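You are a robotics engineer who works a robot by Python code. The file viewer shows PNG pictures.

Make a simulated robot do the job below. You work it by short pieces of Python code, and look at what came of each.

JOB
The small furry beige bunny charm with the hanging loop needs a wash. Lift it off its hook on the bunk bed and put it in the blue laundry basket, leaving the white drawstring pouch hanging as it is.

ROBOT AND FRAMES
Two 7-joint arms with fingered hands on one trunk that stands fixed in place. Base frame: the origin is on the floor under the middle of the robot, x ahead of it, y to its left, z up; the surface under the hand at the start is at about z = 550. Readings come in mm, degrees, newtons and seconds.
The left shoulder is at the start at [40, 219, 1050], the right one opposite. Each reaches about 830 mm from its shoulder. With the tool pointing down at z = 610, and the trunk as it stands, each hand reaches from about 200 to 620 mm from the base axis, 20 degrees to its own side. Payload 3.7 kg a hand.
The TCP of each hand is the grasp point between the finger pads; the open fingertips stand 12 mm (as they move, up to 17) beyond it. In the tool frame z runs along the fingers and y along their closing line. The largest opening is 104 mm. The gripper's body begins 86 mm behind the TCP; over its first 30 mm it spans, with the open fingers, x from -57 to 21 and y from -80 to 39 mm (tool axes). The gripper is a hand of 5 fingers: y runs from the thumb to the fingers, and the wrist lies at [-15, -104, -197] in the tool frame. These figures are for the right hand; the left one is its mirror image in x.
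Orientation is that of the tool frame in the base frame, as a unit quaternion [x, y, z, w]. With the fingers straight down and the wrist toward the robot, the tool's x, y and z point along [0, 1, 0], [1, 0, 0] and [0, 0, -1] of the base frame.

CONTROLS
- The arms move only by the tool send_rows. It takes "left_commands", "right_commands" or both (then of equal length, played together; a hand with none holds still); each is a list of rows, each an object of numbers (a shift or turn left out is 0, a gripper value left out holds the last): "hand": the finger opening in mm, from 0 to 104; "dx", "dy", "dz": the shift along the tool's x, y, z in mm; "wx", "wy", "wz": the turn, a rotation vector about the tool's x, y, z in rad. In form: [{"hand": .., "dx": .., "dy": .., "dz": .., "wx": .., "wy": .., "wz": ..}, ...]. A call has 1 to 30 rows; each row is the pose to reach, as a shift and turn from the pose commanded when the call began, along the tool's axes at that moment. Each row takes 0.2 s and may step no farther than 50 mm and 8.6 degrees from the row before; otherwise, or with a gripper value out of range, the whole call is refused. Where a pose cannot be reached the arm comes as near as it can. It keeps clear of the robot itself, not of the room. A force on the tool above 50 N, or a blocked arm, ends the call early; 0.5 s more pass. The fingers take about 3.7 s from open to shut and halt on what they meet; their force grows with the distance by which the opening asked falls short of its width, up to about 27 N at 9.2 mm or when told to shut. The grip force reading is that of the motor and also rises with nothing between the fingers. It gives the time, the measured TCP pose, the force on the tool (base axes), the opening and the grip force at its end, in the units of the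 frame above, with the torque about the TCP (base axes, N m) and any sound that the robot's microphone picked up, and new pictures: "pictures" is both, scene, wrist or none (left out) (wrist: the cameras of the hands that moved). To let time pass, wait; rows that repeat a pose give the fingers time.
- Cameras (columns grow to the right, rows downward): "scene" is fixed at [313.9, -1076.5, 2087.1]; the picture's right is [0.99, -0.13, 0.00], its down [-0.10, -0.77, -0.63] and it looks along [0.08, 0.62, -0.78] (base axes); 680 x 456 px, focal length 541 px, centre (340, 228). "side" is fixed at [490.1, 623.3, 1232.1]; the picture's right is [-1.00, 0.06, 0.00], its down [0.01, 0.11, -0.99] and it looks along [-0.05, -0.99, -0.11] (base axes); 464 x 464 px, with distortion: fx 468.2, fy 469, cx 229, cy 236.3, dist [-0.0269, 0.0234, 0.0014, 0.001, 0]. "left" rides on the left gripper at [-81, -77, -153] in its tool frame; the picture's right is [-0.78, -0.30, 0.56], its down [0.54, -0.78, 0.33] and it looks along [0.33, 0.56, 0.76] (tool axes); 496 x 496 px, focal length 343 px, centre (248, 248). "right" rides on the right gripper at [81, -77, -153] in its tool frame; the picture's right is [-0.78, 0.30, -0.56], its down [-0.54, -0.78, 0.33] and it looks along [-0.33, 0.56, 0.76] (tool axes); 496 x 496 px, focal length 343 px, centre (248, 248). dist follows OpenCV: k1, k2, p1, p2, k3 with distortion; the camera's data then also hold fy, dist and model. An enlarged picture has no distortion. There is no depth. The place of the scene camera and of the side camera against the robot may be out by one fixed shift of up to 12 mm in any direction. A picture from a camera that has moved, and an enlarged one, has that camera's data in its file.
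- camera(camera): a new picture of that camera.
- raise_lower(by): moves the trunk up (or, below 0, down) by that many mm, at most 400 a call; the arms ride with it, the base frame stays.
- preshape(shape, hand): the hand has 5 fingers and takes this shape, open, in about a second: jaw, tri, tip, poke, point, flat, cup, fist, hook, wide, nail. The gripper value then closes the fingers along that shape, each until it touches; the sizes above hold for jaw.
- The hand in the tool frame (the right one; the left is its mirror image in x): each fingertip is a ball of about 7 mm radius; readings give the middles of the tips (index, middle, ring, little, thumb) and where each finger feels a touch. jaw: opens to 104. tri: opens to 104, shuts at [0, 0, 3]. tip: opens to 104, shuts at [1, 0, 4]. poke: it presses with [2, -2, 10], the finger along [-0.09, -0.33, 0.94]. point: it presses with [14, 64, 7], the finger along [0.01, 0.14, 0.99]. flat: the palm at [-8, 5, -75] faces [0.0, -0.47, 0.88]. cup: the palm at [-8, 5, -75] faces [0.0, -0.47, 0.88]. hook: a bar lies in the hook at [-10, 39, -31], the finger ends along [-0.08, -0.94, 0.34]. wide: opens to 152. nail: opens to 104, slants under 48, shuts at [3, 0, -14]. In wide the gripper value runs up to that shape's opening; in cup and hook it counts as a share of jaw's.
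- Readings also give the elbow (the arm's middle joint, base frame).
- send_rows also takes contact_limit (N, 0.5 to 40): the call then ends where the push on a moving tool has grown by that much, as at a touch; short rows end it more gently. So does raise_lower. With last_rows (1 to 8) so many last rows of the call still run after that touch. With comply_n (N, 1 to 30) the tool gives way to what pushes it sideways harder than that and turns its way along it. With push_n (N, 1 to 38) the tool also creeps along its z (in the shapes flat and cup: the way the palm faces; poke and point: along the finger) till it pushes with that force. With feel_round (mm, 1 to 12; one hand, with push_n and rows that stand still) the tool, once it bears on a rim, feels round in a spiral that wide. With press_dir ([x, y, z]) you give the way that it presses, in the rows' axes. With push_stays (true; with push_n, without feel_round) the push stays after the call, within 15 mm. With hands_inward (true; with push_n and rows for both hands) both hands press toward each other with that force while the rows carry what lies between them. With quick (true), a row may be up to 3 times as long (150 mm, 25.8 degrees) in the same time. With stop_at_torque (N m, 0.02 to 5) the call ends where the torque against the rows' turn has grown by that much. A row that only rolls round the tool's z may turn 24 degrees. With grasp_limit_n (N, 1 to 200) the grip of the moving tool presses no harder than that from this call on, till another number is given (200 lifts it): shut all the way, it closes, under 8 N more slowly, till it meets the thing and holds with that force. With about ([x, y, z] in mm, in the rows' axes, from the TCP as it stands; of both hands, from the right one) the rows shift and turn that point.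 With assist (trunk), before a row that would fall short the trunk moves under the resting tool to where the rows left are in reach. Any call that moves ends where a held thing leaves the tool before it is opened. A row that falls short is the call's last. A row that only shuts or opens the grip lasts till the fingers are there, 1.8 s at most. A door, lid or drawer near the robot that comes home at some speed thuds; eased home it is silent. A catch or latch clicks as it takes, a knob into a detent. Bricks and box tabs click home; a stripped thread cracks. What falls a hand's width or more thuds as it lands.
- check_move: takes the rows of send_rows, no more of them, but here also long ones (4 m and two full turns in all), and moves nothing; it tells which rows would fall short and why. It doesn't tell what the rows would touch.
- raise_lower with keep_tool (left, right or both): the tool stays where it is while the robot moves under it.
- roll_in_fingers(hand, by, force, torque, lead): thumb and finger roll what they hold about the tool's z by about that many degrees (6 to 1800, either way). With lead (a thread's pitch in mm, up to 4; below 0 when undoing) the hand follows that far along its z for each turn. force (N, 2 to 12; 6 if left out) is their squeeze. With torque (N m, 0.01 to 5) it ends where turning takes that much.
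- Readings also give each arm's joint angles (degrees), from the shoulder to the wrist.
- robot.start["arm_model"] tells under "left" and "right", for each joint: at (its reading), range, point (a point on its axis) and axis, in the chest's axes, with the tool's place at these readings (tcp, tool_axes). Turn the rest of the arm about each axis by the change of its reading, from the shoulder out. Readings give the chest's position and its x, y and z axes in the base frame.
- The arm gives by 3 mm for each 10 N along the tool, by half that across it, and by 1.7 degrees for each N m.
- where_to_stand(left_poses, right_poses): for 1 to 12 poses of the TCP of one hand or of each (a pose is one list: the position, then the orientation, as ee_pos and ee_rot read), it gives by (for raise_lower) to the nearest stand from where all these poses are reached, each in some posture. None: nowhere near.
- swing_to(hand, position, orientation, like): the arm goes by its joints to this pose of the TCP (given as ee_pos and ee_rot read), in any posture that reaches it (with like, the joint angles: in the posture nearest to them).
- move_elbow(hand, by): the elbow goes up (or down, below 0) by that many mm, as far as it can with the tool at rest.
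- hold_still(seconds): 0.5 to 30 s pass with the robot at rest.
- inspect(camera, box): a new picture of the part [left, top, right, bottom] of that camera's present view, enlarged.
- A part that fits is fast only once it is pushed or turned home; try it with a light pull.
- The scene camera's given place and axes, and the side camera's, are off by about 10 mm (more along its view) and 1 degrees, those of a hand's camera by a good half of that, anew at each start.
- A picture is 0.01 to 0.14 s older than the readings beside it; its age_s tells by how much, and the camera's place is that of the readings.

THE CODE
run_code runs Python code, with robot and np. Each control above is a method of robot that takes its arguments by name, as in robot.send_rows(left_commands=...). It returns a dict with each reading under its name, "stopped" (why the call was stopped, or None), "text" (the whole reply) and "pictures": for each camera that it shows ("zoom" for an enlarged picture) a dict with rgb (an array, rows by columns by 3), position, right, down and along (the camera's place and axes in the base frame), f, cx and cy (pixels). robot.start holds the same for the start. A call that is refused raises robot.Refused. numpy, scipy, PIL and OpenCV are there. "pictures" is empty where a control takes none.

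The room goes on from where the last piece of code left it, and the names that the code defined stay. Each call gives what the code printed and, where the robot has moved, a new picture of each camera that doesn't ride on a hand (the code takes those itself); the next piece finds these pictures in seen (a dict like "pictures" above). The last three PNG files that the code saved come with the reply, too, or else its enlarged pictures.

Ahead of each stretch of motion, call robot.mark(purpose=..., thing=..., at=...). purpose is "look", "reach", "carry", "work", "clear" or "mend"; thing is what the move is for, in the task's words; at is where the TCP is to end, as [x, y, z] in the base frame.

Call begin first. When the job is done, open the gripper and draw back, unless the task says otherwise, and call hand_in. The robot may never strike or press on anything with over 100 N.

Request:
begin()

```text
The code runs in /workdir/runs/start0.
time: 0.0
left_ee_pos: [355.5, -52.8, 1230.7]
left_ee_rot: [0.706, 0.708, 0.0, 0.0]
left_ft_force: [0.1, -0.2, -0.2]
left_wrist_torque: [0.0, 0.02, 0.0]
left_opening: 103.6
left_gripper_force: 0.0
left_shape: jaw
left_fingertips: [[-6.5, 58.5, 3.1], [11.1, 58.9, 5.0], [27.7, 60.4, 0.8], [43.5, 57.2, -19.8], [-0.3, -59.6, 1.8]]
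left_joint angles: [145.7, 5.9, -82.7, 76.8, -73.6, 102.8, -105.9]
left_elbow: [216.5, 229.6, 1314.2]
right_ee_pos: [263.6, -335.0, 1227.3]
right_ee_rot: [0.707, 0.707, 0.001, 0.0]
right_ft_force: [-0.1, 0.1, 0.8]
right_wrist_torque: [0.0, 0.01, -0.02]
right_opening: 103.5
right_gripper_force: 0.1
right_shape: jaw
right_fingertips: [[6.0, 58.2, 2.9], [-11.2, 59.1, 4.1], [-28.0, 59.1, 0.3], [-43.0, 57.1, -19.0], [0.4, -59.0, 1.6]]
right_joint angles: [26.4, 127.4, 28.2, 102.4, 129.0, -94.3, 26.8]
right_elbow: [-33.5, -467.1, 1236.7]
trunk travel left (down, up): [-287.0, 184.0]
chest position: [0.0, -1.3, 1049.7]
chest axes: [[1.0, 0.0004, 0.0003], [-0.0004, 1.0, 0.0018], [-0.0003, -0.0018, 1.0]]
at 0 s; pictures: scene, side
```

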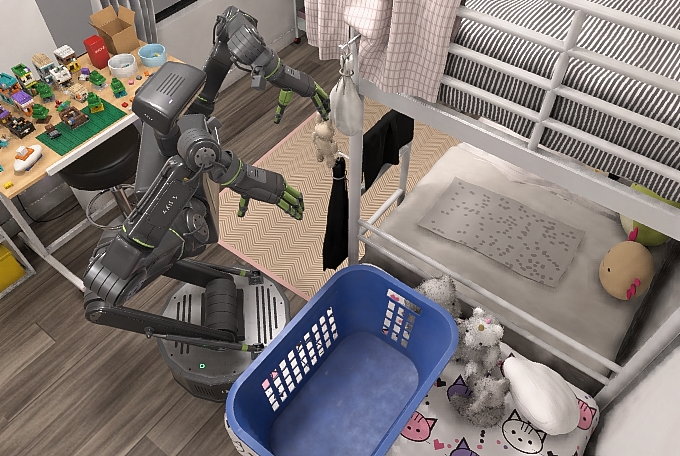

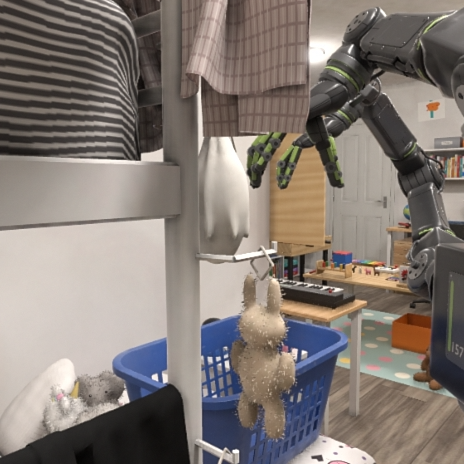

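```python
from PIL import Image
import json
print(robot.start.keys())
for k,v in robot.start['pictures'].items():
    print(k,{a:b for a,b in v.items() if a!='rgb'})
print(robot.start['arm_model'])
z1=robot.inspect(camera='side',box=[185,225,305,345])
z2=robot.inspect(camera='scene',box=[290,90,380,180])
z3=robot.inspect(camera='side',box=[160,220,400,460])
for z in (z1,z2,z3):
    print({a:b for a,b in z['pictures']['zoom'].items() if a!='rgb'}, z['pictures']['zoom']['rgb'].shape)
```

```text
dict_keys(['stopped', 'text', 'time', 'left_ee_pos', 'left_ee_rot', 'left_ft_force', 'left_wrist_torque', 'left_opening', 'left_gripper_force', 'left_shape', 'left_fingertips', 'left_joint angles', 'left_elbow', 'right_ee_pos', 'right_ee_rot', 'right_ft_force', 'right_wrist_torque', 'right_opening', 'right_gripper_force', 'right_shape', 'right_fingertips', 'right_joint angles', 'right_elbow', 'trunk travel left (down, up)', 'chest position', 'chest axes', 'pictures', 'arm_model'])
scene {'position': array([  313.9, -1076.5,  2087.1]), 'right': array([ 0.9921, -0.1253,  0.    ]), 'down': array([-0.0976, -0.7727, -0.6272]), 'along': array([ 0.0786,  0.6222, -0.7789]), 'f': 541.3, 'cx': 340.0, 'cy': 228.0, 'age_s': 0.074}
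right {'position': array([ 185.7, -252.6, 1379.4]), 'right': array([ 0.2967, -0.7762,  0.5562]), 'down': array([-0.7759, -0.5354, -0.3335]), 'along': array([ 0.5567, -0.3326, -0.7612]), 'f': 343.2, 'cx': 248.0, 'cy': 248.0, 'age_s': 0.023}
left {'position': array([ 278.2, -133.8, 1383.8]), 'right': array([-0.294 , -0.7764, -0.5575]), 'down': array([-0.7773,  0.5336, -0.3331]), 'along': array([ 0.5562,  0.3355, -0.7604]), 'f': 343.2, 'cx': 248.0, 'cy': 248.0, 'age_s': 0.049}
side {'position': array([ 490.1,  623.3, 1232.1]), 'right': array([-0.9985,  0.0551,  0.    ]), 'down': array([ 0.0061,  0.1107, -0.9938]), 'along': array([-0.0548, -0.9923, -0.1109]), 'f': 468.2, 'cx': 229.0, 'cy': 236.3, 'fy': 469.0, 'dist': array([-0.0269,  0.0234,  0.0014,  0.001 ,  0.    ]), 'model': 'radial', 'age_s': 0.052}
{'left': {'at': [145.71, 5.95, -82.67, 76.84, -73.58, 102.79, -105.94], 'range': [[-66.0, 170.0], [-23.0, 147.0], [-147.0, 147.0], [2.0, 144.0], [-164.0, 164.0], [-115.0, 115.0], [-172.0, 172.0]], 'point': [[40.3, 152.5, 0.3], [40.3, 221.0, 0.2], [93.7, 231.0, 78.3], [217.2, 234.6, 263.9], [236.0, 153.4, 311.2], [252.2, -33.0, 379.1], [285.3, -33.1, 335.2]], 'axis': [[0.0, -1.0, 0.0018], [-0.826, 0.001, 0.5637], [-0.5606, -0.1051, -0.8214], [0.8267, -0.1278, -0.5479], [-0.0815, 0.9364, -0.3414], [0.7677, 0.2774, 0.5777], [-0.6019, 0.0024, 0.7986]], 'slides': [False, False, False, False, False, False, False], 'tcp': [356.7, -48.6, 181.9], 'tool_axes': [[-0.0009, 1.0, -0.0037], [1.0, 0.0009, 0.0], [0.0, -0.0037, -1.0]]}, 'right': {'at': [26.4, 127.38, 28.2, 102.36, 128.96, -94.27, 26.82], 'range': [[-66.0, 170.0], [-23.0, 147.0], [-147.0, 147.0], [2.0, 144.0], [-164.0, 164.0], [-115.0, 115.0], [-172.0, 172.0]], 'point': [[40.3, -148.7, 0.8], [40.3, -217.3, 1.0], [14.7, -292.8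, 52.9], [-32.8, -463.2, 188.5], [27.0, -435.2, 257.9], [159.6, -345.3, 376.1], [192.7, -345.4, 332.2]], 'axis': [[0.0, -1.0, 0.0018], [-0.8958, -0.0008, -0.4444], [-0.2698, -0.7936, 0.5453], [-0.7345, 0.5358, 0.4163], [0.6659, 0.4515, 0.5939], [0.3606, -0.8917, 0.2735], [0.6016, -0.0017, -0.7988]], 'slides': [False, False, False, False, False, False, False], 'tcp': [264.0, -330.8, 178.8], 'tool_axes': [[-0.0002, 1.0, -0.0023], [1.0, 0.0002, -0.0003], [-0.0003, -0.0023, -1.0]]}}
{'position': array([ 490.1,  623.3, 1232.1]), 'right': array([-0.9985,  0.0551,  0.    ]), 'down': array([ 0.0061,  0.1107, -0.9938]), 'along': array([-0.0548, -0.9923, -0.1109]), 'f': 1808.5, 'cx': 170.1, 'cy': 44.0, 'age_s': 0.052} (464, 464, 3)
{'position': array([  313.9, -1076.5,  2087.1]), 'right': array([ 0.9921, -0.1253,  0.    ]), 'down': array([-0.0976, -0.7727, -0.6272]), 'along': array([ 0.0786,  0.6222, -0.7789]), 'f': 2742.8, 'cx': 365.3, 'cy': 699.2, 'age_s': 0.074} (456, 680, 3)
{'position': array([ 490.1,  623.3, 1232.1]), 'right': array([-0.9985,  0.0551,  0.    ]), 'down': array([ 0.0061,  0.1107, -0.9938]), 'along': array([-0.0548, -0.9923, -0.1109]), 'f': 901.4, 'cx': 133.5, 'cy': 31.9, 'age_s': 0.052} (464, 464, 3)
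at 0 s; pictures: 002_zoom.png, 003_zoom.png, 004_zoom.png
```

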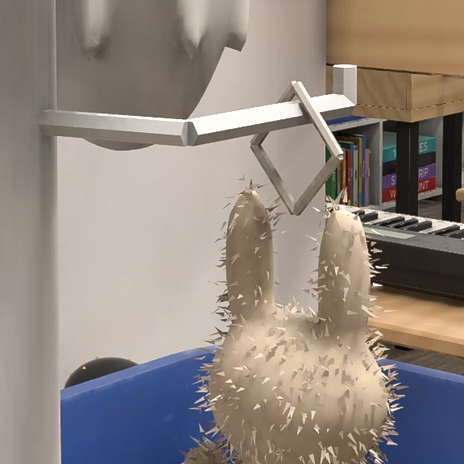

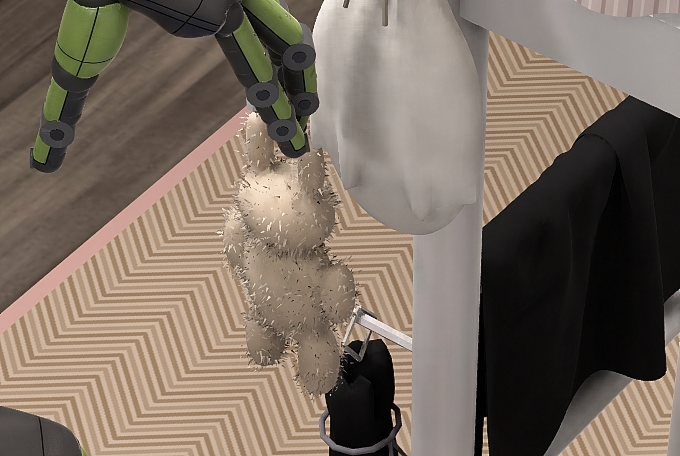

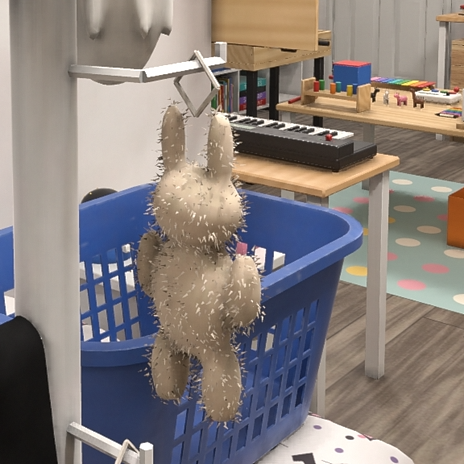

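```python
L0=robot.camera(camera='left')['pictures']['left']
R0=robot.camera(camera='right')['pictures']['right']
Image.fromarray(L0['rgb']).resize((992,992),Image.LANCZOS).save('L0.png')
Image.fromarray(R0['rgb']).resize((992,992),Image.LANCZOS).save('R0.png')
z4=robot.inspect(camera='scene',box=[220,0,460,280])
Image.fromarray(z4['pictures']['zoom']['rgb']).save('z4.png')
```

```text
at 0 s; pictures: L0.png, R0.png, z4.png
```

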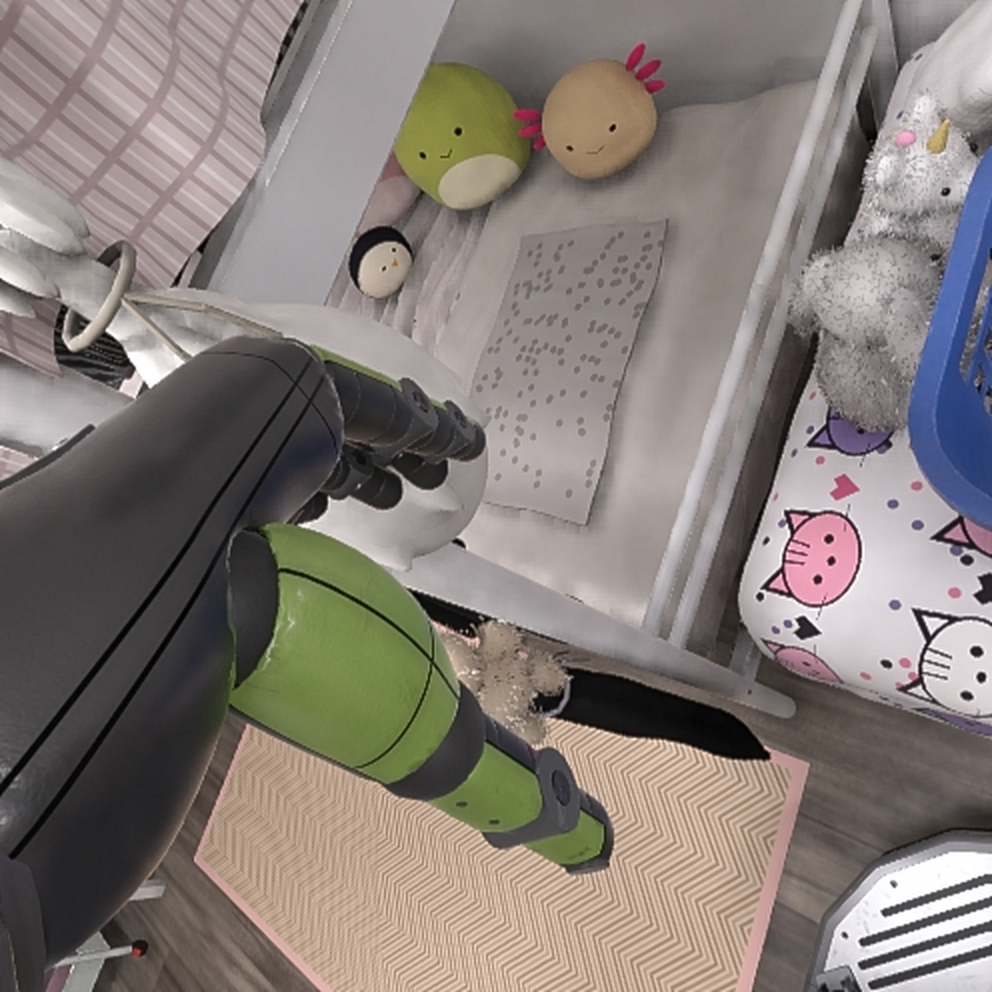

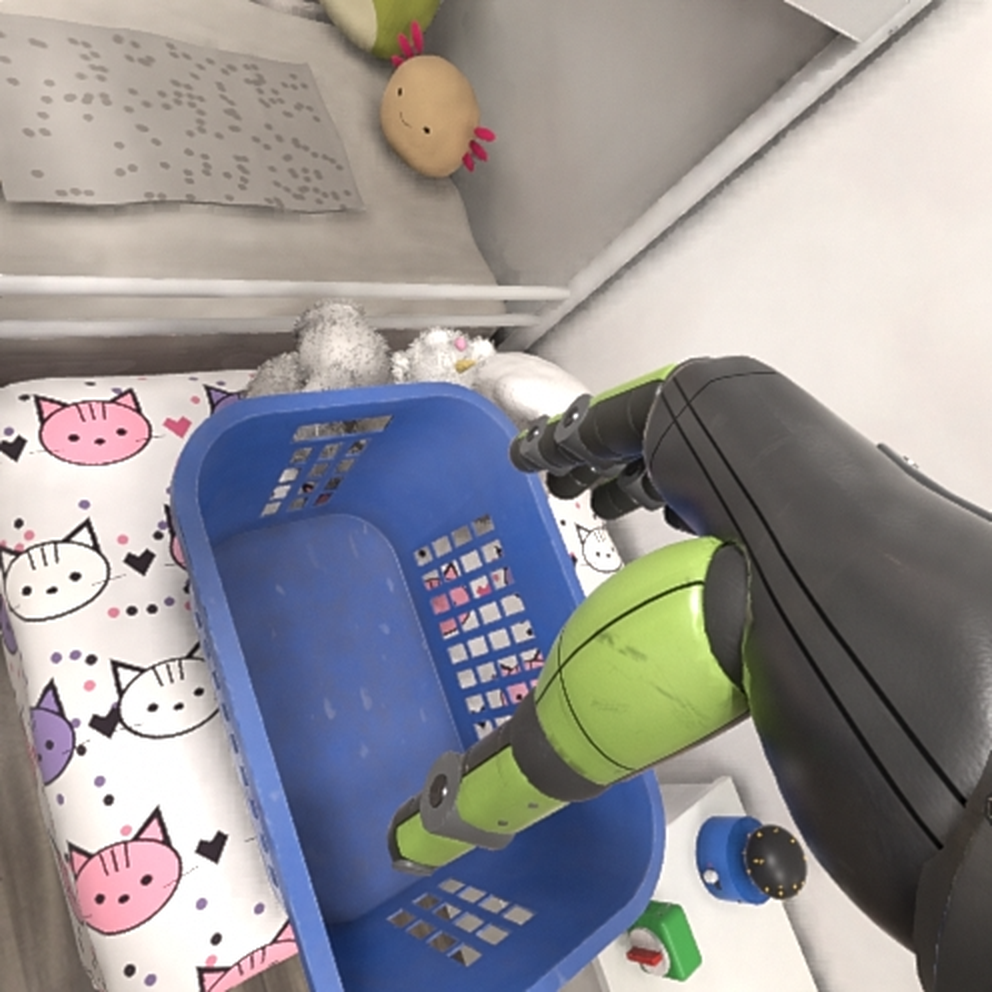

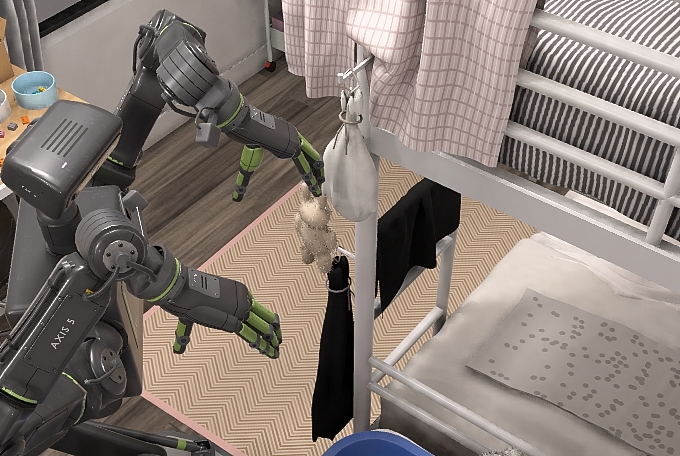

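```python
from scipy.spatial.transform import Rotation as Rot, Slerp
from PIL import ImageDraw
import cv2
def ray(c,u,v):
    if 'dist' in c:
        K=np.array([[c['f'],0,c['cx']],[0,c['fy'],c['cy']],[0,0,1]])
        x,y=cv2.undistortPoints(np.array([[[u,v]]],float),K,np.array(c['dist']))[0,0]
    else:
        x=(u-c['cx'])/c['f'];y=(v-c['cy'])/c['f']
    d=c['along']+x*c['right']+y*c['down']
    return np.array(c['position'],float),d/np.linalg.norm(d)
def proj(c,p):
    q=np.array(p)-c['position']
    x=q@c['right']/(q@c['along']);y=q@c['down']/(q@c['along'])
    if 'dist' in c:
        k1,k2,p1,p2,k3=c['dist'];r2=x*x+y*y
        s=1+k1*r2+k2*r2*r2
        x,y=x*s+2*p1*x*y+p2*(r2+2*x*x),y*s+p1*(r2+2*y*y)+2*p2*x*y
    return np.array([c['cx']+c['f']*x,c['cy']+c.get('fy',c['f'])*y])
def tri(*rays):
    A=np.zeros((3,3));b=np.zeros(3)
    for o,d in rays:
        M=np.eye(3)-np.outer(d,d);A+=M;b+=M@o
    p=np.linalg.solve(A,b)
    return p,[round(float(np.linalg.norm(np.cross(p-o,d))),1) for o,d in rays]
np.set_printoptions(precision=3,suppress=True)
Z=lambda z:z['pictures']['zoom']
print('head',tri(ray(Z(z3),197,207),ray(Z(z2),288,208)))
print('body',tri(ray(Z(z3),198,300),ray(Z(z2),290,280)))
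print('leg a',tri(ray(Z(z3),222,395),ray(Z(z2),268,345)))
print('leg b',tri(ray(Z(z3),168,378),ray(Z(z2),319,372)))
print('leg a alt',tri(ray(Z(z3),168,378),ray(Z(z2),268,345)))
print('leg b alt',tri(ray(Z(z3),222,395),ray(Z(z2),319,372)))
def tips(s,h):
    R=Rot.from_quat(s[h+'_ee_rot']);return np.array(s[h+'_ee_pos'])+R.apply(np.array(s[h+'_fingertips']))
S=robot.start
def draw(c,pts,name,scale=1,col='red'):
    im=Image.fromarray(c['rgb']);im=im.resize((int(im.width*scale),int(im.height*scale)),Image.LANCZOS)
    d=ImageDraw.Draw(im)
    for i,p in enumerate(pts):
        u,v=proj(c,p)*scale
        d.ellipse([u-2,v-2,u+2,v+2],fill=col);d.text((u+4,v),str(i),fill=col)
    im.save(name)
T=np.vstack([tips(S,'left'),tips(S,'right')])
print(T)
z5=robot.inspect(camera='side',box=[235,95,355,215])
z6=robot.inspect(camera='scene',box=[265,75,355,135])
z7=robot.inspect(camera='scene',box=[230,175,320,235])
draw(Z(z5),T,'a.png',2);draw(Z(z6),T,'b.png',1.5);draw(Z(z7),T,'c.png',1.5)
```

```text
head (array([ 420.245,   94.029, 1065.716]), [2.0, 2.0])
body (array([ 420.095,   97.742, 1008.475]), [1.5, 1.5])
leg a (array([406.255, 105.591, 951.211]), [1.2, 1.2])
leg b (array([435.376,  80.514, 949.881]), [2.8, 2.8])
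leg a alt (array([422.044,  96.966, 957.991]), [17.6, 17.6])
leg b alt (array([419.326,  89.967, 943.289]), [14.2, 14.2])
[[ 414.018  -59.134 1227.6  ]
 [ 414.368  -41.533 1225.7  ]
 [ 415.821  -24.929 1229.9  ]
 [ 412.577   -9.138 1250.5  ]
 [ 295.901  -53.269 1228.9  ]
 [ 321.804 -328.996 1224.491]
 [ 322.706 -346.194 1223.268]
 [ 322.7   -363.    1227.044]
 [ 320.673 -378.027 1246.32 ]
 [ 204.602 -334.598 1225.617]]
at 0 s; pictures: a.png, b.png, c.png
```

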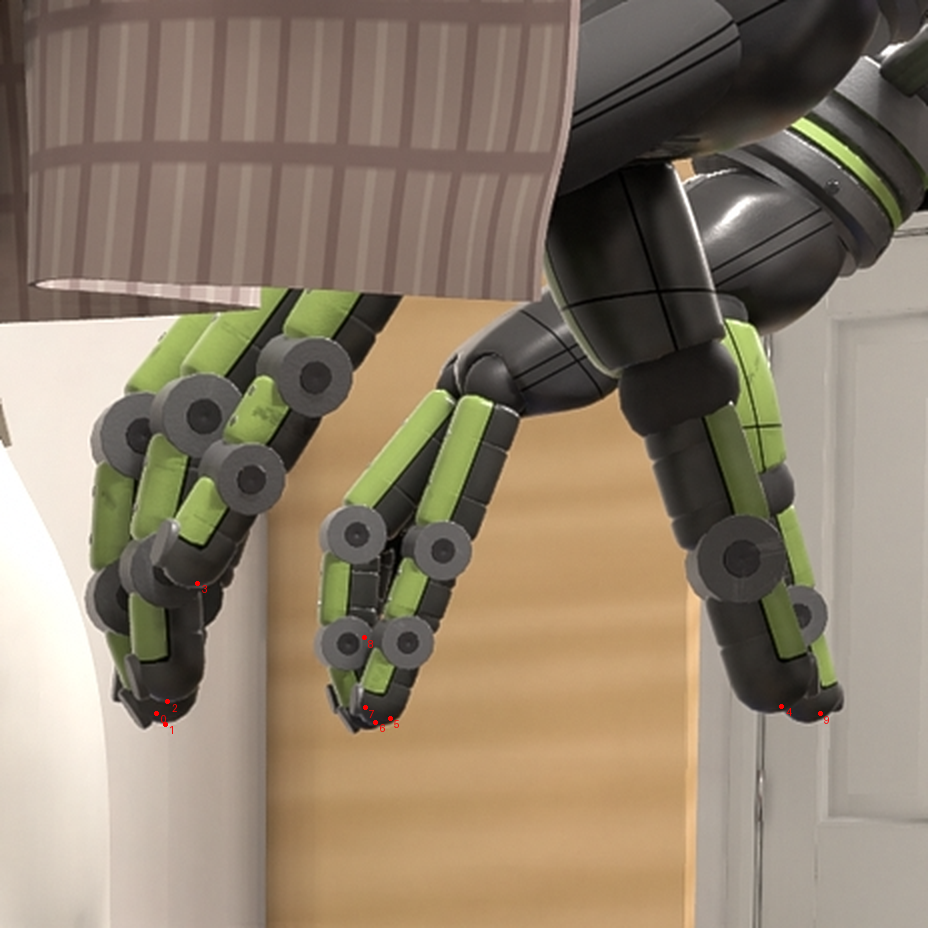

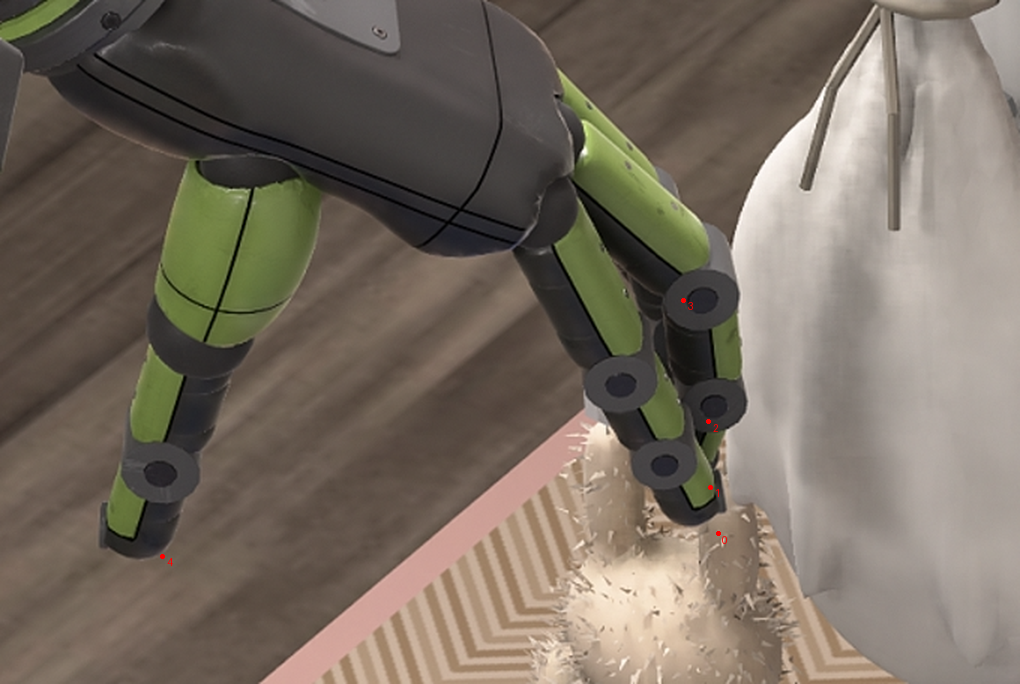

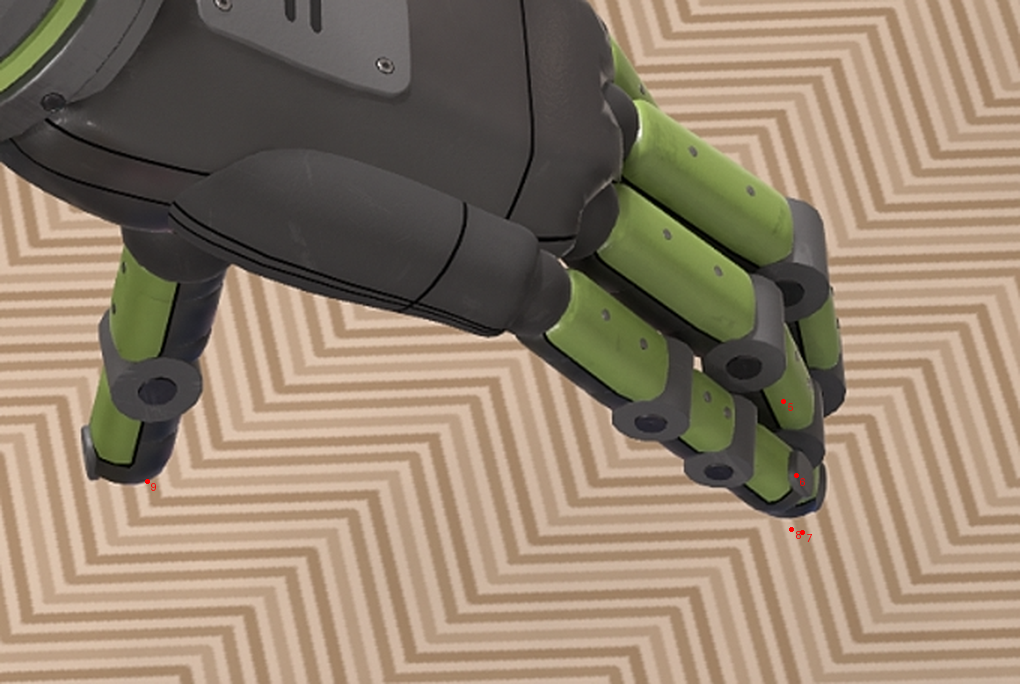

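```python
SC=S['pictures']['scene'];SD=S['pictures']['side']
dsc=5*SC['right']+7*SC['down'];dsd=1*SD['right']+6*SD['down']
def fix(c):
    c=dict(c)
    if np.allclose(c['position'],SC['position']): c['position']=c['position']+dsc
    elif np.allclose(c['position'],SD['position']): c['position']=c['position']+dsd
    return c
F=lambda z:fix(Z(z))
print('head',tri(ray(F(z3),197,207),ray(F(z2),288,208)))
print('body',tri(ray(F(z3),198,300),ray(F(z2),290,280)))
print('leg a',tri(ray(F(z3),222,395),ray(F(z2),268,345)))
print('leg b',tri(ray(F(z3),168,378),ray(F(z2),319,372)))
print('arm a',tri(ray(F(z3),244,292),ray(F(z2),240,240)))
print('arm b',tri(ray(F(z3),153,265),ray(F(z2),337,295)))
print('hook tip',tri(ray(F(z1),345,100),ray(F(z6),597/1.5,410/1.5)))
print('low hook tip',tri(ray(F(z3),147,447),ray(F(z2),357,305)))
print('low hook base',tri(ray(F(z3),72,429),ray(F(z2),420,347)))
z8=robot.inspect(camera='side',box=[220,230,298,308])
z9=robot.inspect(camera='scene',box=[300,100,380,175])
z10=robot.inspect(camera='scene',box=[300,10,400,110])
for n,z in (('a',z8),('b',z9),('c',z10)): draw(Z(z),[],n+'.png',2)
```

```text
head (array([ 421.85 ,   91.435, 1058.724]), [1.0, 1.0])
body (array([ 421.712,   95.276, 1001.214]), [1.4, 1.4])
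leg a (array([407.84 , 103.362, 943.695]), [1.8, 1.8])
leg b (array([437.052,  77.932, 942.365]), [0.2, 0.2])
arm a (array([ 396.382,  117.514, 1014.907]), [0.4, 0.4])
arm b (array([ 446.454,   66.457, 1013.057]), [0.7, 0.7])
hook tip (array([ 404.055,   72.99 , 1146.789]), [0.4, 0.4])
low hook tip (array([461.167, 140.771, 934.566]), [6.4, 6.4])
low hook base (array([499.789, 107.094, 926.979]), [1.9, 1.9])
at 0 s; pictures: a.png, b.png, c.png
```

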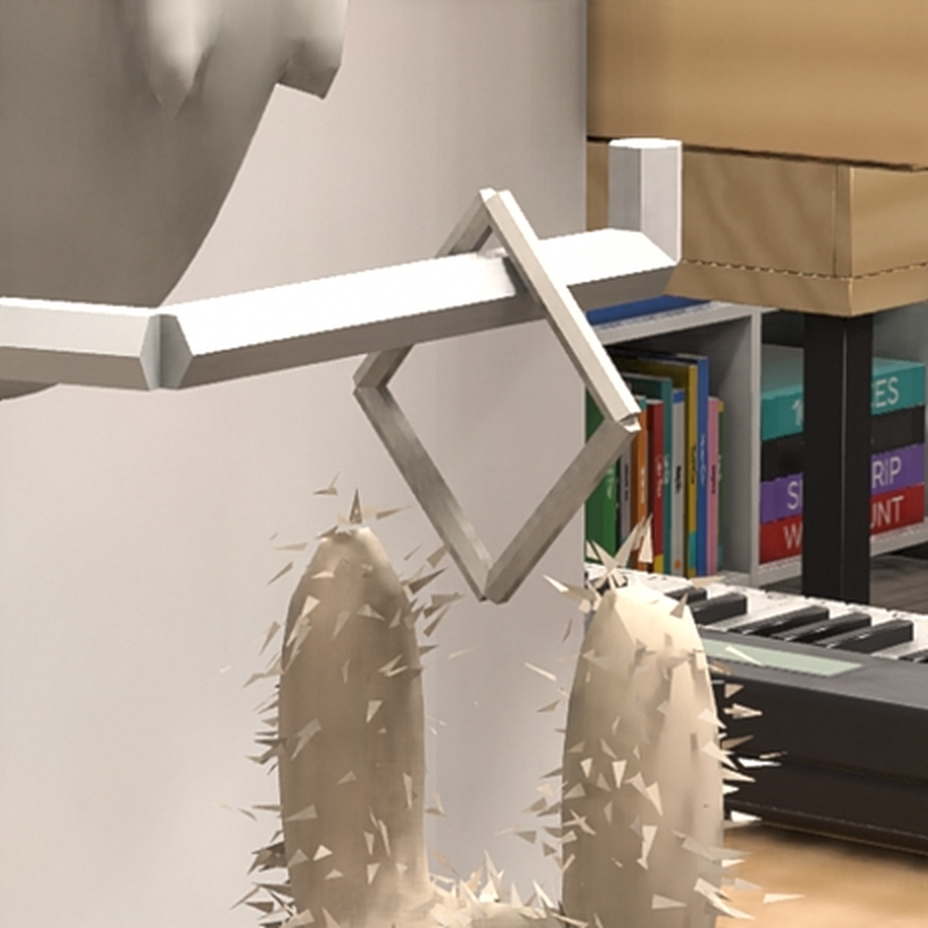

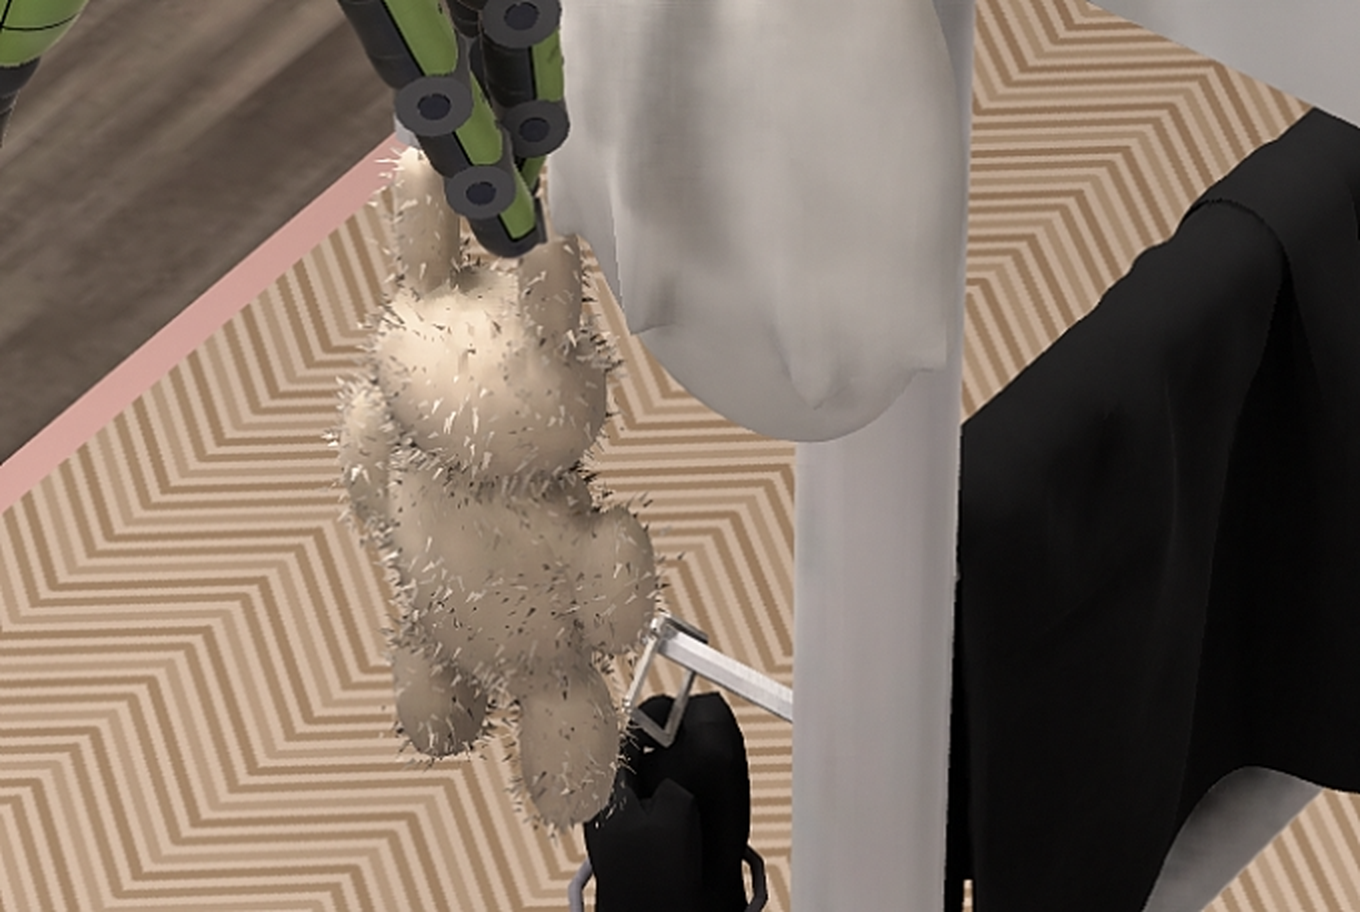

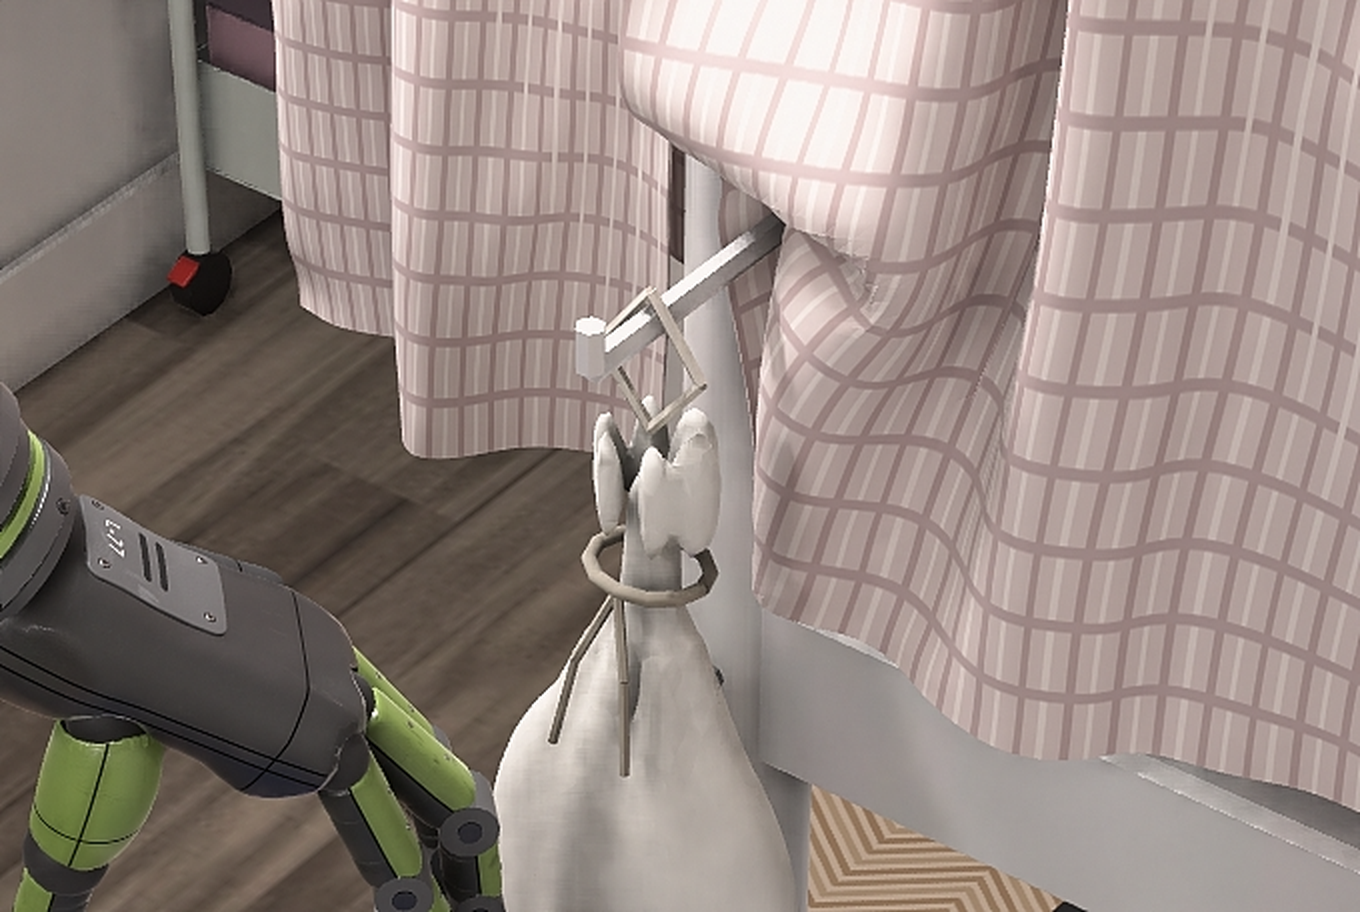

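```python
def onplane(r,p,n):
    o,d=r;return o+d*((np.array(p)-o)@n)/(d@n)
c8=F(z8)
B=np.array([421.8,92,1060.])
w=np.array([-0.72,0.69,0]);w/=np.linalg.norm(w); h=np.array([-w[1],w[0],0]); print(w,h)
for n,(u,v) in dict(top=(494,197),left=(366,385),right=(628,418),bot=(490,592)).items():
    p=onplane(ray(c8,u/2,v/2),B,h);print('loop',n,p,(p-B)@w)
for n,(u,v) in dict(elbow=(165,350),mid=(495,290),tipb=(646,262),tipt=(646,143)).items():
    p=onplane(ray(c8,u/2,v/2),B,w);print('hook',n,p,(p-B)@h)
for zz in (1140,1143,1146,1149):
    print(zz,[onplane(ray(c8,u/2,v/2),[0,0,zz],np.array([0,0,1.])) for u,v in [(165,350),(495,290),(646,262)]], onplane(ray(F(z1),43,123),[0,0,zz],np.array([0,0,1.])))
c9=F(z9)
print('ears',tri(ray(c8,640/2,590/2),ray(c9,420/2,160/2)),tri(ray(c8,350/2,530/2),ray(c9,553/2,235/2)))
# pouch
print('pouch',tri(ray(fix(SD),222,195),ray(fix(SC),347,108),ray(L0,370/2,420/2)))
# post
r1=ray(fix(SD),183,330);r2=ray(c9,876/2,600/2)
def xyint(r1,r2):
    t=np.linalg.solve(np.c_[r1[1][:2],-r2[1][:2]],(r2[0]-r1[0])[:2]);return r1[0]+t[0]*r1[1]
print('post',xyint(r1,r2))
# curtain
print('curtain corner',tri(ray(fix(SD),305,133),ray(F(z10),300/2,303/2)),tri(ray(fix(SD),305,133),ray(F(z10),405/2,450/2)))
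zb1=robot.inspect(camera='scene',box=[210,250,480,456])
zb2=robot.inspect(camera='side',box=[100,210,354,464])
zb3=robot.inspect(camera='side',box=[175,265,355,445])
for n,z in (('a',zb1),('b',zb2),('c',zb3)): draw(Z(z),[],n+'.png',2)
```

```text
[-0.722  0.692  0.   ] [-0.692 -0.722  0.   ]
loop top [ 422.144   91.67  1154.575] -0.47648925047562224
loop left [ 433.396   80.888 1134.426] -16.060582350012144
loop right [ 410.524  102.806 1134.706] 15.617472184929595
loop bot [ 422.225   91.593 1115.648] -0.5885825145519984
hook elbow [ 456.478  128.185 1145.779] -50.119201633172786
hook mid [ 422.05    92.261 1145.557] -0.361686003060969
hook tipb [ 404.522   73.97  1145.5  ] 24.972167099786475
hook tipt [ 404.677   74.132 1157.558] 24.747956475471938
1140 [array([ 454.129,   92.53 , 1140.   ]), array([ 417.424,   55.589, 1140.   ]), array([ 398.75 ,   36.455, 1140.   ])] [ 497.869   70.653 1140.   ]
1143 [array([ 455.348,  111.041, 1143.   ]), array([ 419.921,   75.387, 1143.   ]), array([ 401.899,   56.919, 1143.   ])] [ 497.564   89.926 1143.   ]
1146 [array([ 456.568,  129.552, 1146.   ]), array([ 422.419,   95.184, 1146.   ]), array([ 405.047,   77.383, 1146.   ])] [ 497.26   109.198 1146.   ]
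1149 [array([ 457.787,  148.063, 1149.   ]), array([ 424.917,  114.981, 1149.   ]), array([ 408.195,   97.846, 1149.   ])] [ 496.956  128.471 1149.   ]
ears (array([ 408.374,   99.744, 1117.386]), [0.3, 0.3]) (array([ 434.409,   69.815, 1117.696]), [0.6, 0.6])
pouch (array([ 467.689,  -15.994, 1214.529]), [5.4, 5.9, 3.4])
post [ 513.77    85.932 1055.399]
curtain corner (array([ 396.197,  198.855, 1272.176]), [0.8, 0.8]) (array([ 400.677,  129.484, 1274.729]), [18.8, 18.8])
at 0 s; pictures: a.png, b.png, c.png
```

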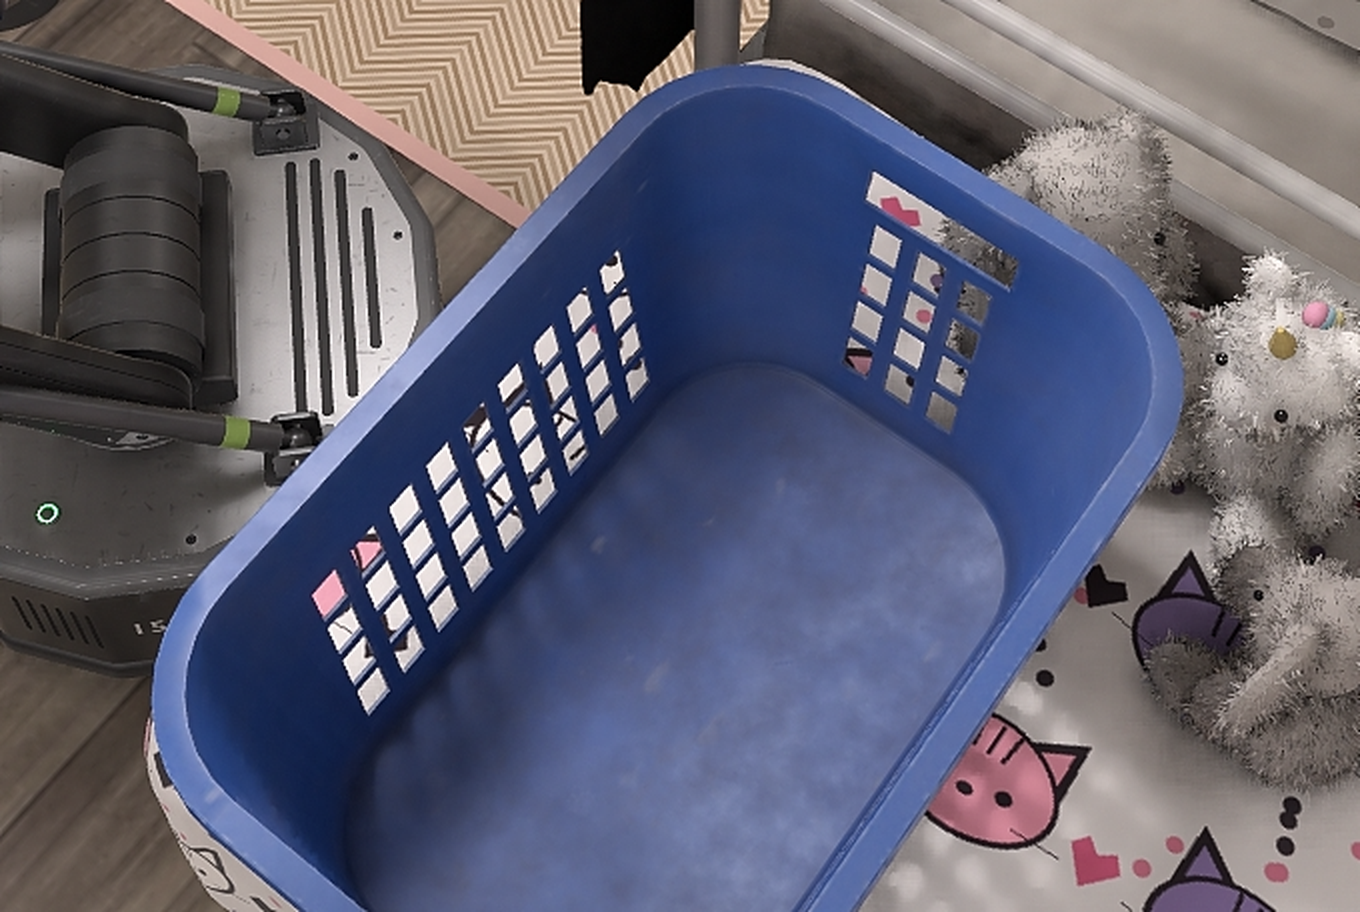

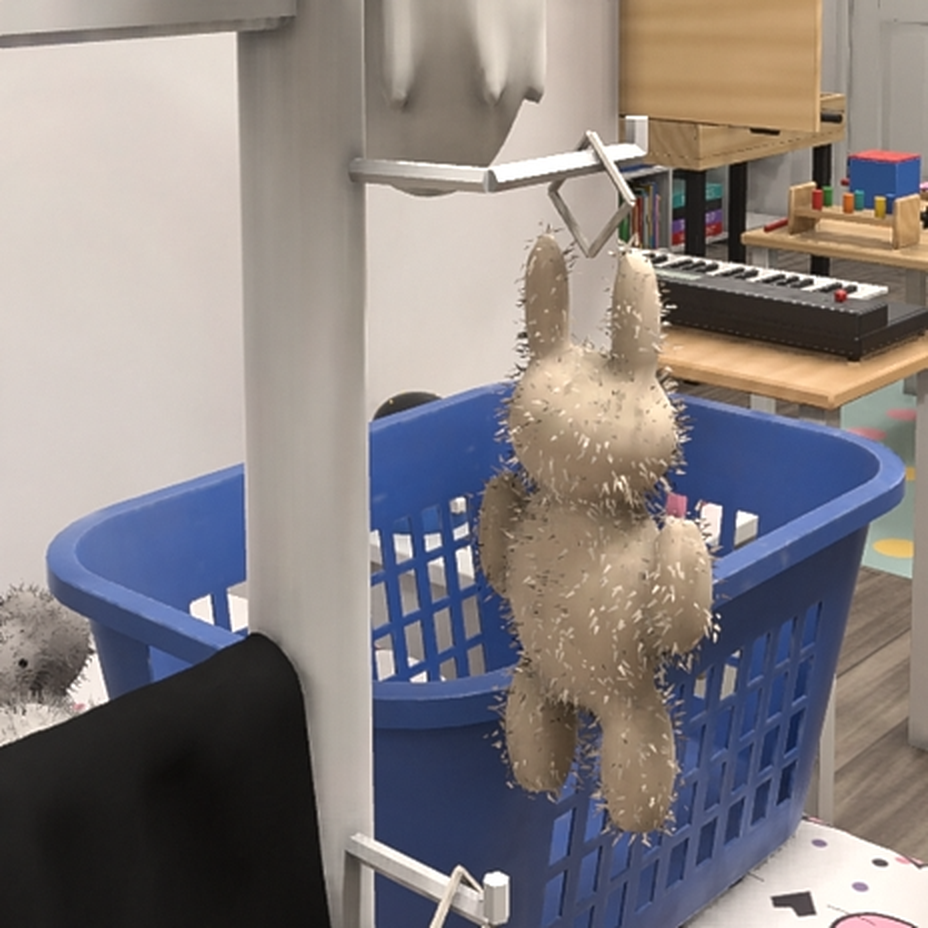

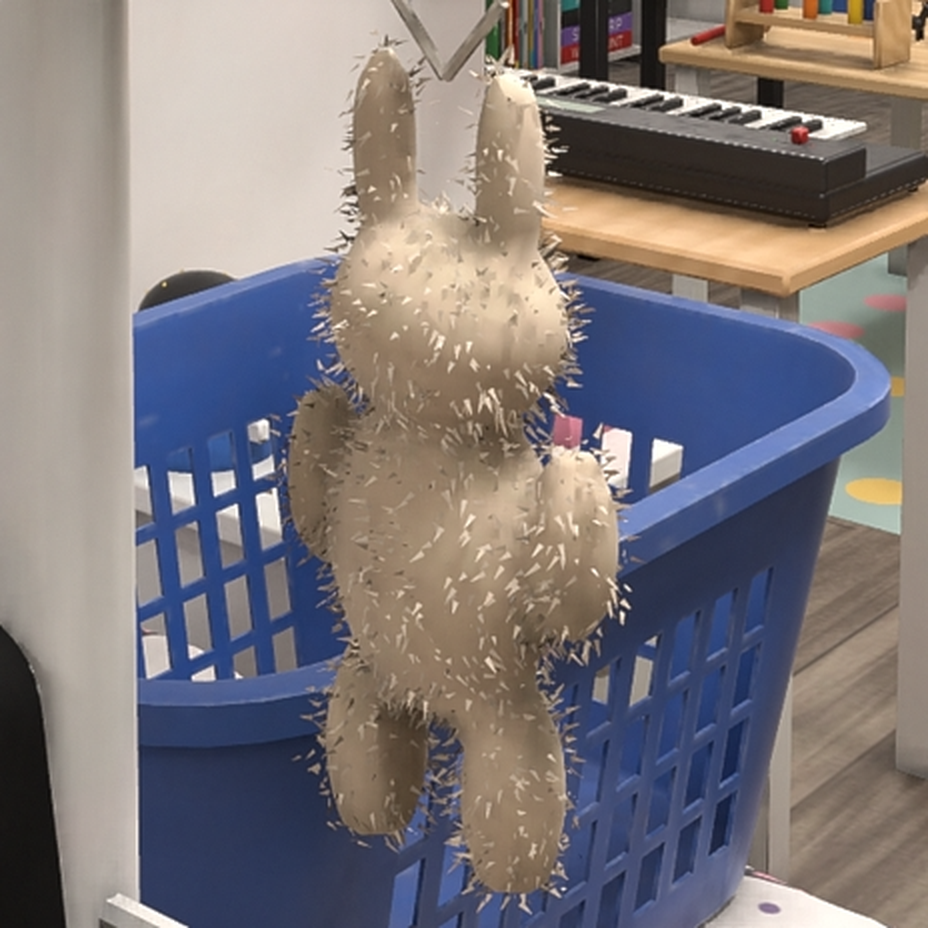

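```python
cb=F(zb1);cs=F(zb2);UP=np.array([0,0,1.])
print('slot',tri(ray(cb,873/2,172/2),ray(R0,300/2,425/2)),tri(ray(cb,1019/2,260/2),ray(R0,393/2,416/2)))
print('lowhole',tri(ray(cb,843/2,364/2),ray(R0,261/2,516/2)))
rim=[(740,86),(680,105),(520,262),(350,440),(215,600),(187,700),(240,810),(330,880),(900,140),(1080,260),(1150,360),(1120,470),(1000,650),(850,870)]
flo=[(740,362),(670,400),(520,570),(380,740),(345,810),(900,430),(985,495),(1003,570)]
im=Image.fromarray(R0['rgb']).resize((992,992));d=ImageDraw.Draw(im)
im2=Image.fromarray(cs['rgb']).resize((928,928));d2=ImageDraw.Draw(im2)
for pts,zs in ((rim,(820,850,880)),(flo,(520,555,590))):
  for zz,col in zip(zs,('red','yellow','lime')):
    P=[onplane(ray(cb,u/2,v/2),[0,0,zz],UP) for u,v in pts]
    if col=='yellow':print(np.round(P))
    for p in P:
        u,v=proj(R0,p)*2;d.ellipse([u-3,v-3,u+3,v+3],fill=col)
        u,v=proj(cs,p)*2;d2.ellipse([u-3,v-3,u+3,v+3],fill=col)
im.save('a.png');im2.save('b.png')
zl=robot.inspect(camera='left',box=[205,290,305,390]);draw(Z(zl),[[421.85,91.4,1059],[421.7,93,1001],[446.5,66.5,1013],[437,78,942],[408,103,943]],'c.png',2)
def frame(z,x):
    z=np.array(z,float);z/=np.linalg.norm(z);x=np.array(x,float);x-=z*(x@z);x/=np.linalg.norm(x)
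    return Rot.from_matrix(np.c_[x,np.cross(z,x),z])
def rows_from(p0,Rq0,poses,hands=None):
    out=[]
    for i,(p,R) in enumerate(poses):
        dd=Rq0.inv().apply(np.array(p)-p0);ww=(Rq0.inv()*R).as_rotvec()
        r=dict(dx=float(dd[0]),dy=float(dd[1]),dz=float(dd[2]),wx=float(ww[0]),wy=float(ww[1]),wz=float(ww[2]))
        if hands is not None:r['hand']=float(hands[i])
        out.append(r)
    return out
def bez(P,t):
    P=[np.array(p,float) for p in P]
    while len(P)>1:P=[a*(1-t)+b*t for a,b in zip(P[:-1],P[1:])]
    return P[0]
ease=lambda t:t*t*(3-2*t)
pc=np.array(S['right_ee_pos']);Rc=Rot.from_quat(S['right_ee_rot'])
Rg=frame(-h,UP);H=np.array([421.8,91.5,1060.])
pre=H+85*h+UP*1
sl=Slerp([0,1],Rot.concatenate([Rc,Rg]))
N=20
path=[(bez([pc,pc+[30,60,-110],pre+np.array([-50,-110,0]),pre],ease((i+1)/N)),sl(ease((i+1)/N))) for i in range(N)]
rows=rows_from(pc,Rc,path+[(H,Rg)])
print(robot.check_move(right_commands=rows))
```

```text
slot (array([ 554.187, -288.318,  792.523]), [2.4, 2.4]) (array([ 630.673, -363.088,  790.785]), [4.4, 4.4])
lowhole (array([ 540.794, -318.508,  596.986]), [3.1, 3.1])
[[ 475. -250.  850.]
 [ 436. -259.  850.]
 [ 328. -357.  850.]
 [ 223. -459.  850.]
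 [ 148. -543.  850.]
 [ 132. -596.  850.]
 [ 159. -656.  850.]
 [ 203. -696.  850.]
 [ 566. -301.  850.]
 [ 656. -397.  850.]
 [ 680. -467.  850.]
 [ 646. -531.  850.]
 [ 558. -623.  850.]
 [ 460. -724.  850.]]
[[ 478. -284.  555.]
 [ 425. -307.  555.]
 [ 309. -419.  555.]
 [ 210. -521.  555.]
 [ 186. -562.  555.]
 [ 580. -350.  555.]
 [ 629. -405.  555.]
 [ 629. -459.  555.]]
{'stopped': None, 'text': 'right hand would fall short: row 10, 11, 12, 13, 14, 15, 16, 17, 18, 19, 20, 21 (row 10: joint 4 at its end (1 is at the shoulder); short by 34.0 mm and 7.0 degrees; another posture of the arm reaches the last pose; with assist the robot looks for a place from which the rows are in reach)\nright fingertips at the last pose, as now bent (base frame): [[465.0, 55.0, 1066.0], [467.0, 55.0, 1049.0], [464.0, 52.0, 1032.0], [449.0, 39.0, 1017.0], [380.0, 135.0, 1060.0]]', 'right hand would fall short': 'row 10, 11, 12, 13, 14, 15, 16, 17, 18, 19, 20, 21 (row 10: joint 4 at its end (1 is at the shoulder); short by 34.0 mm and 7.0 degrees; another posture of the arm reaches the last pose; with assist the robot looks for a place from which the rows are in reach)', 'right fingertips at the last pose, as now bent (base frame)': [[465.0, 55.0, 1066.0], [467.0, 55.0, 1049.0], [464.0, 52.0, 1032.0], [449.0, 39.0, 1017.0], [380.0, 135.0, 1060.0]], 'pictures': {}}
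at 0 s; pictures: scene, side, a.png, b.png, c.png
```

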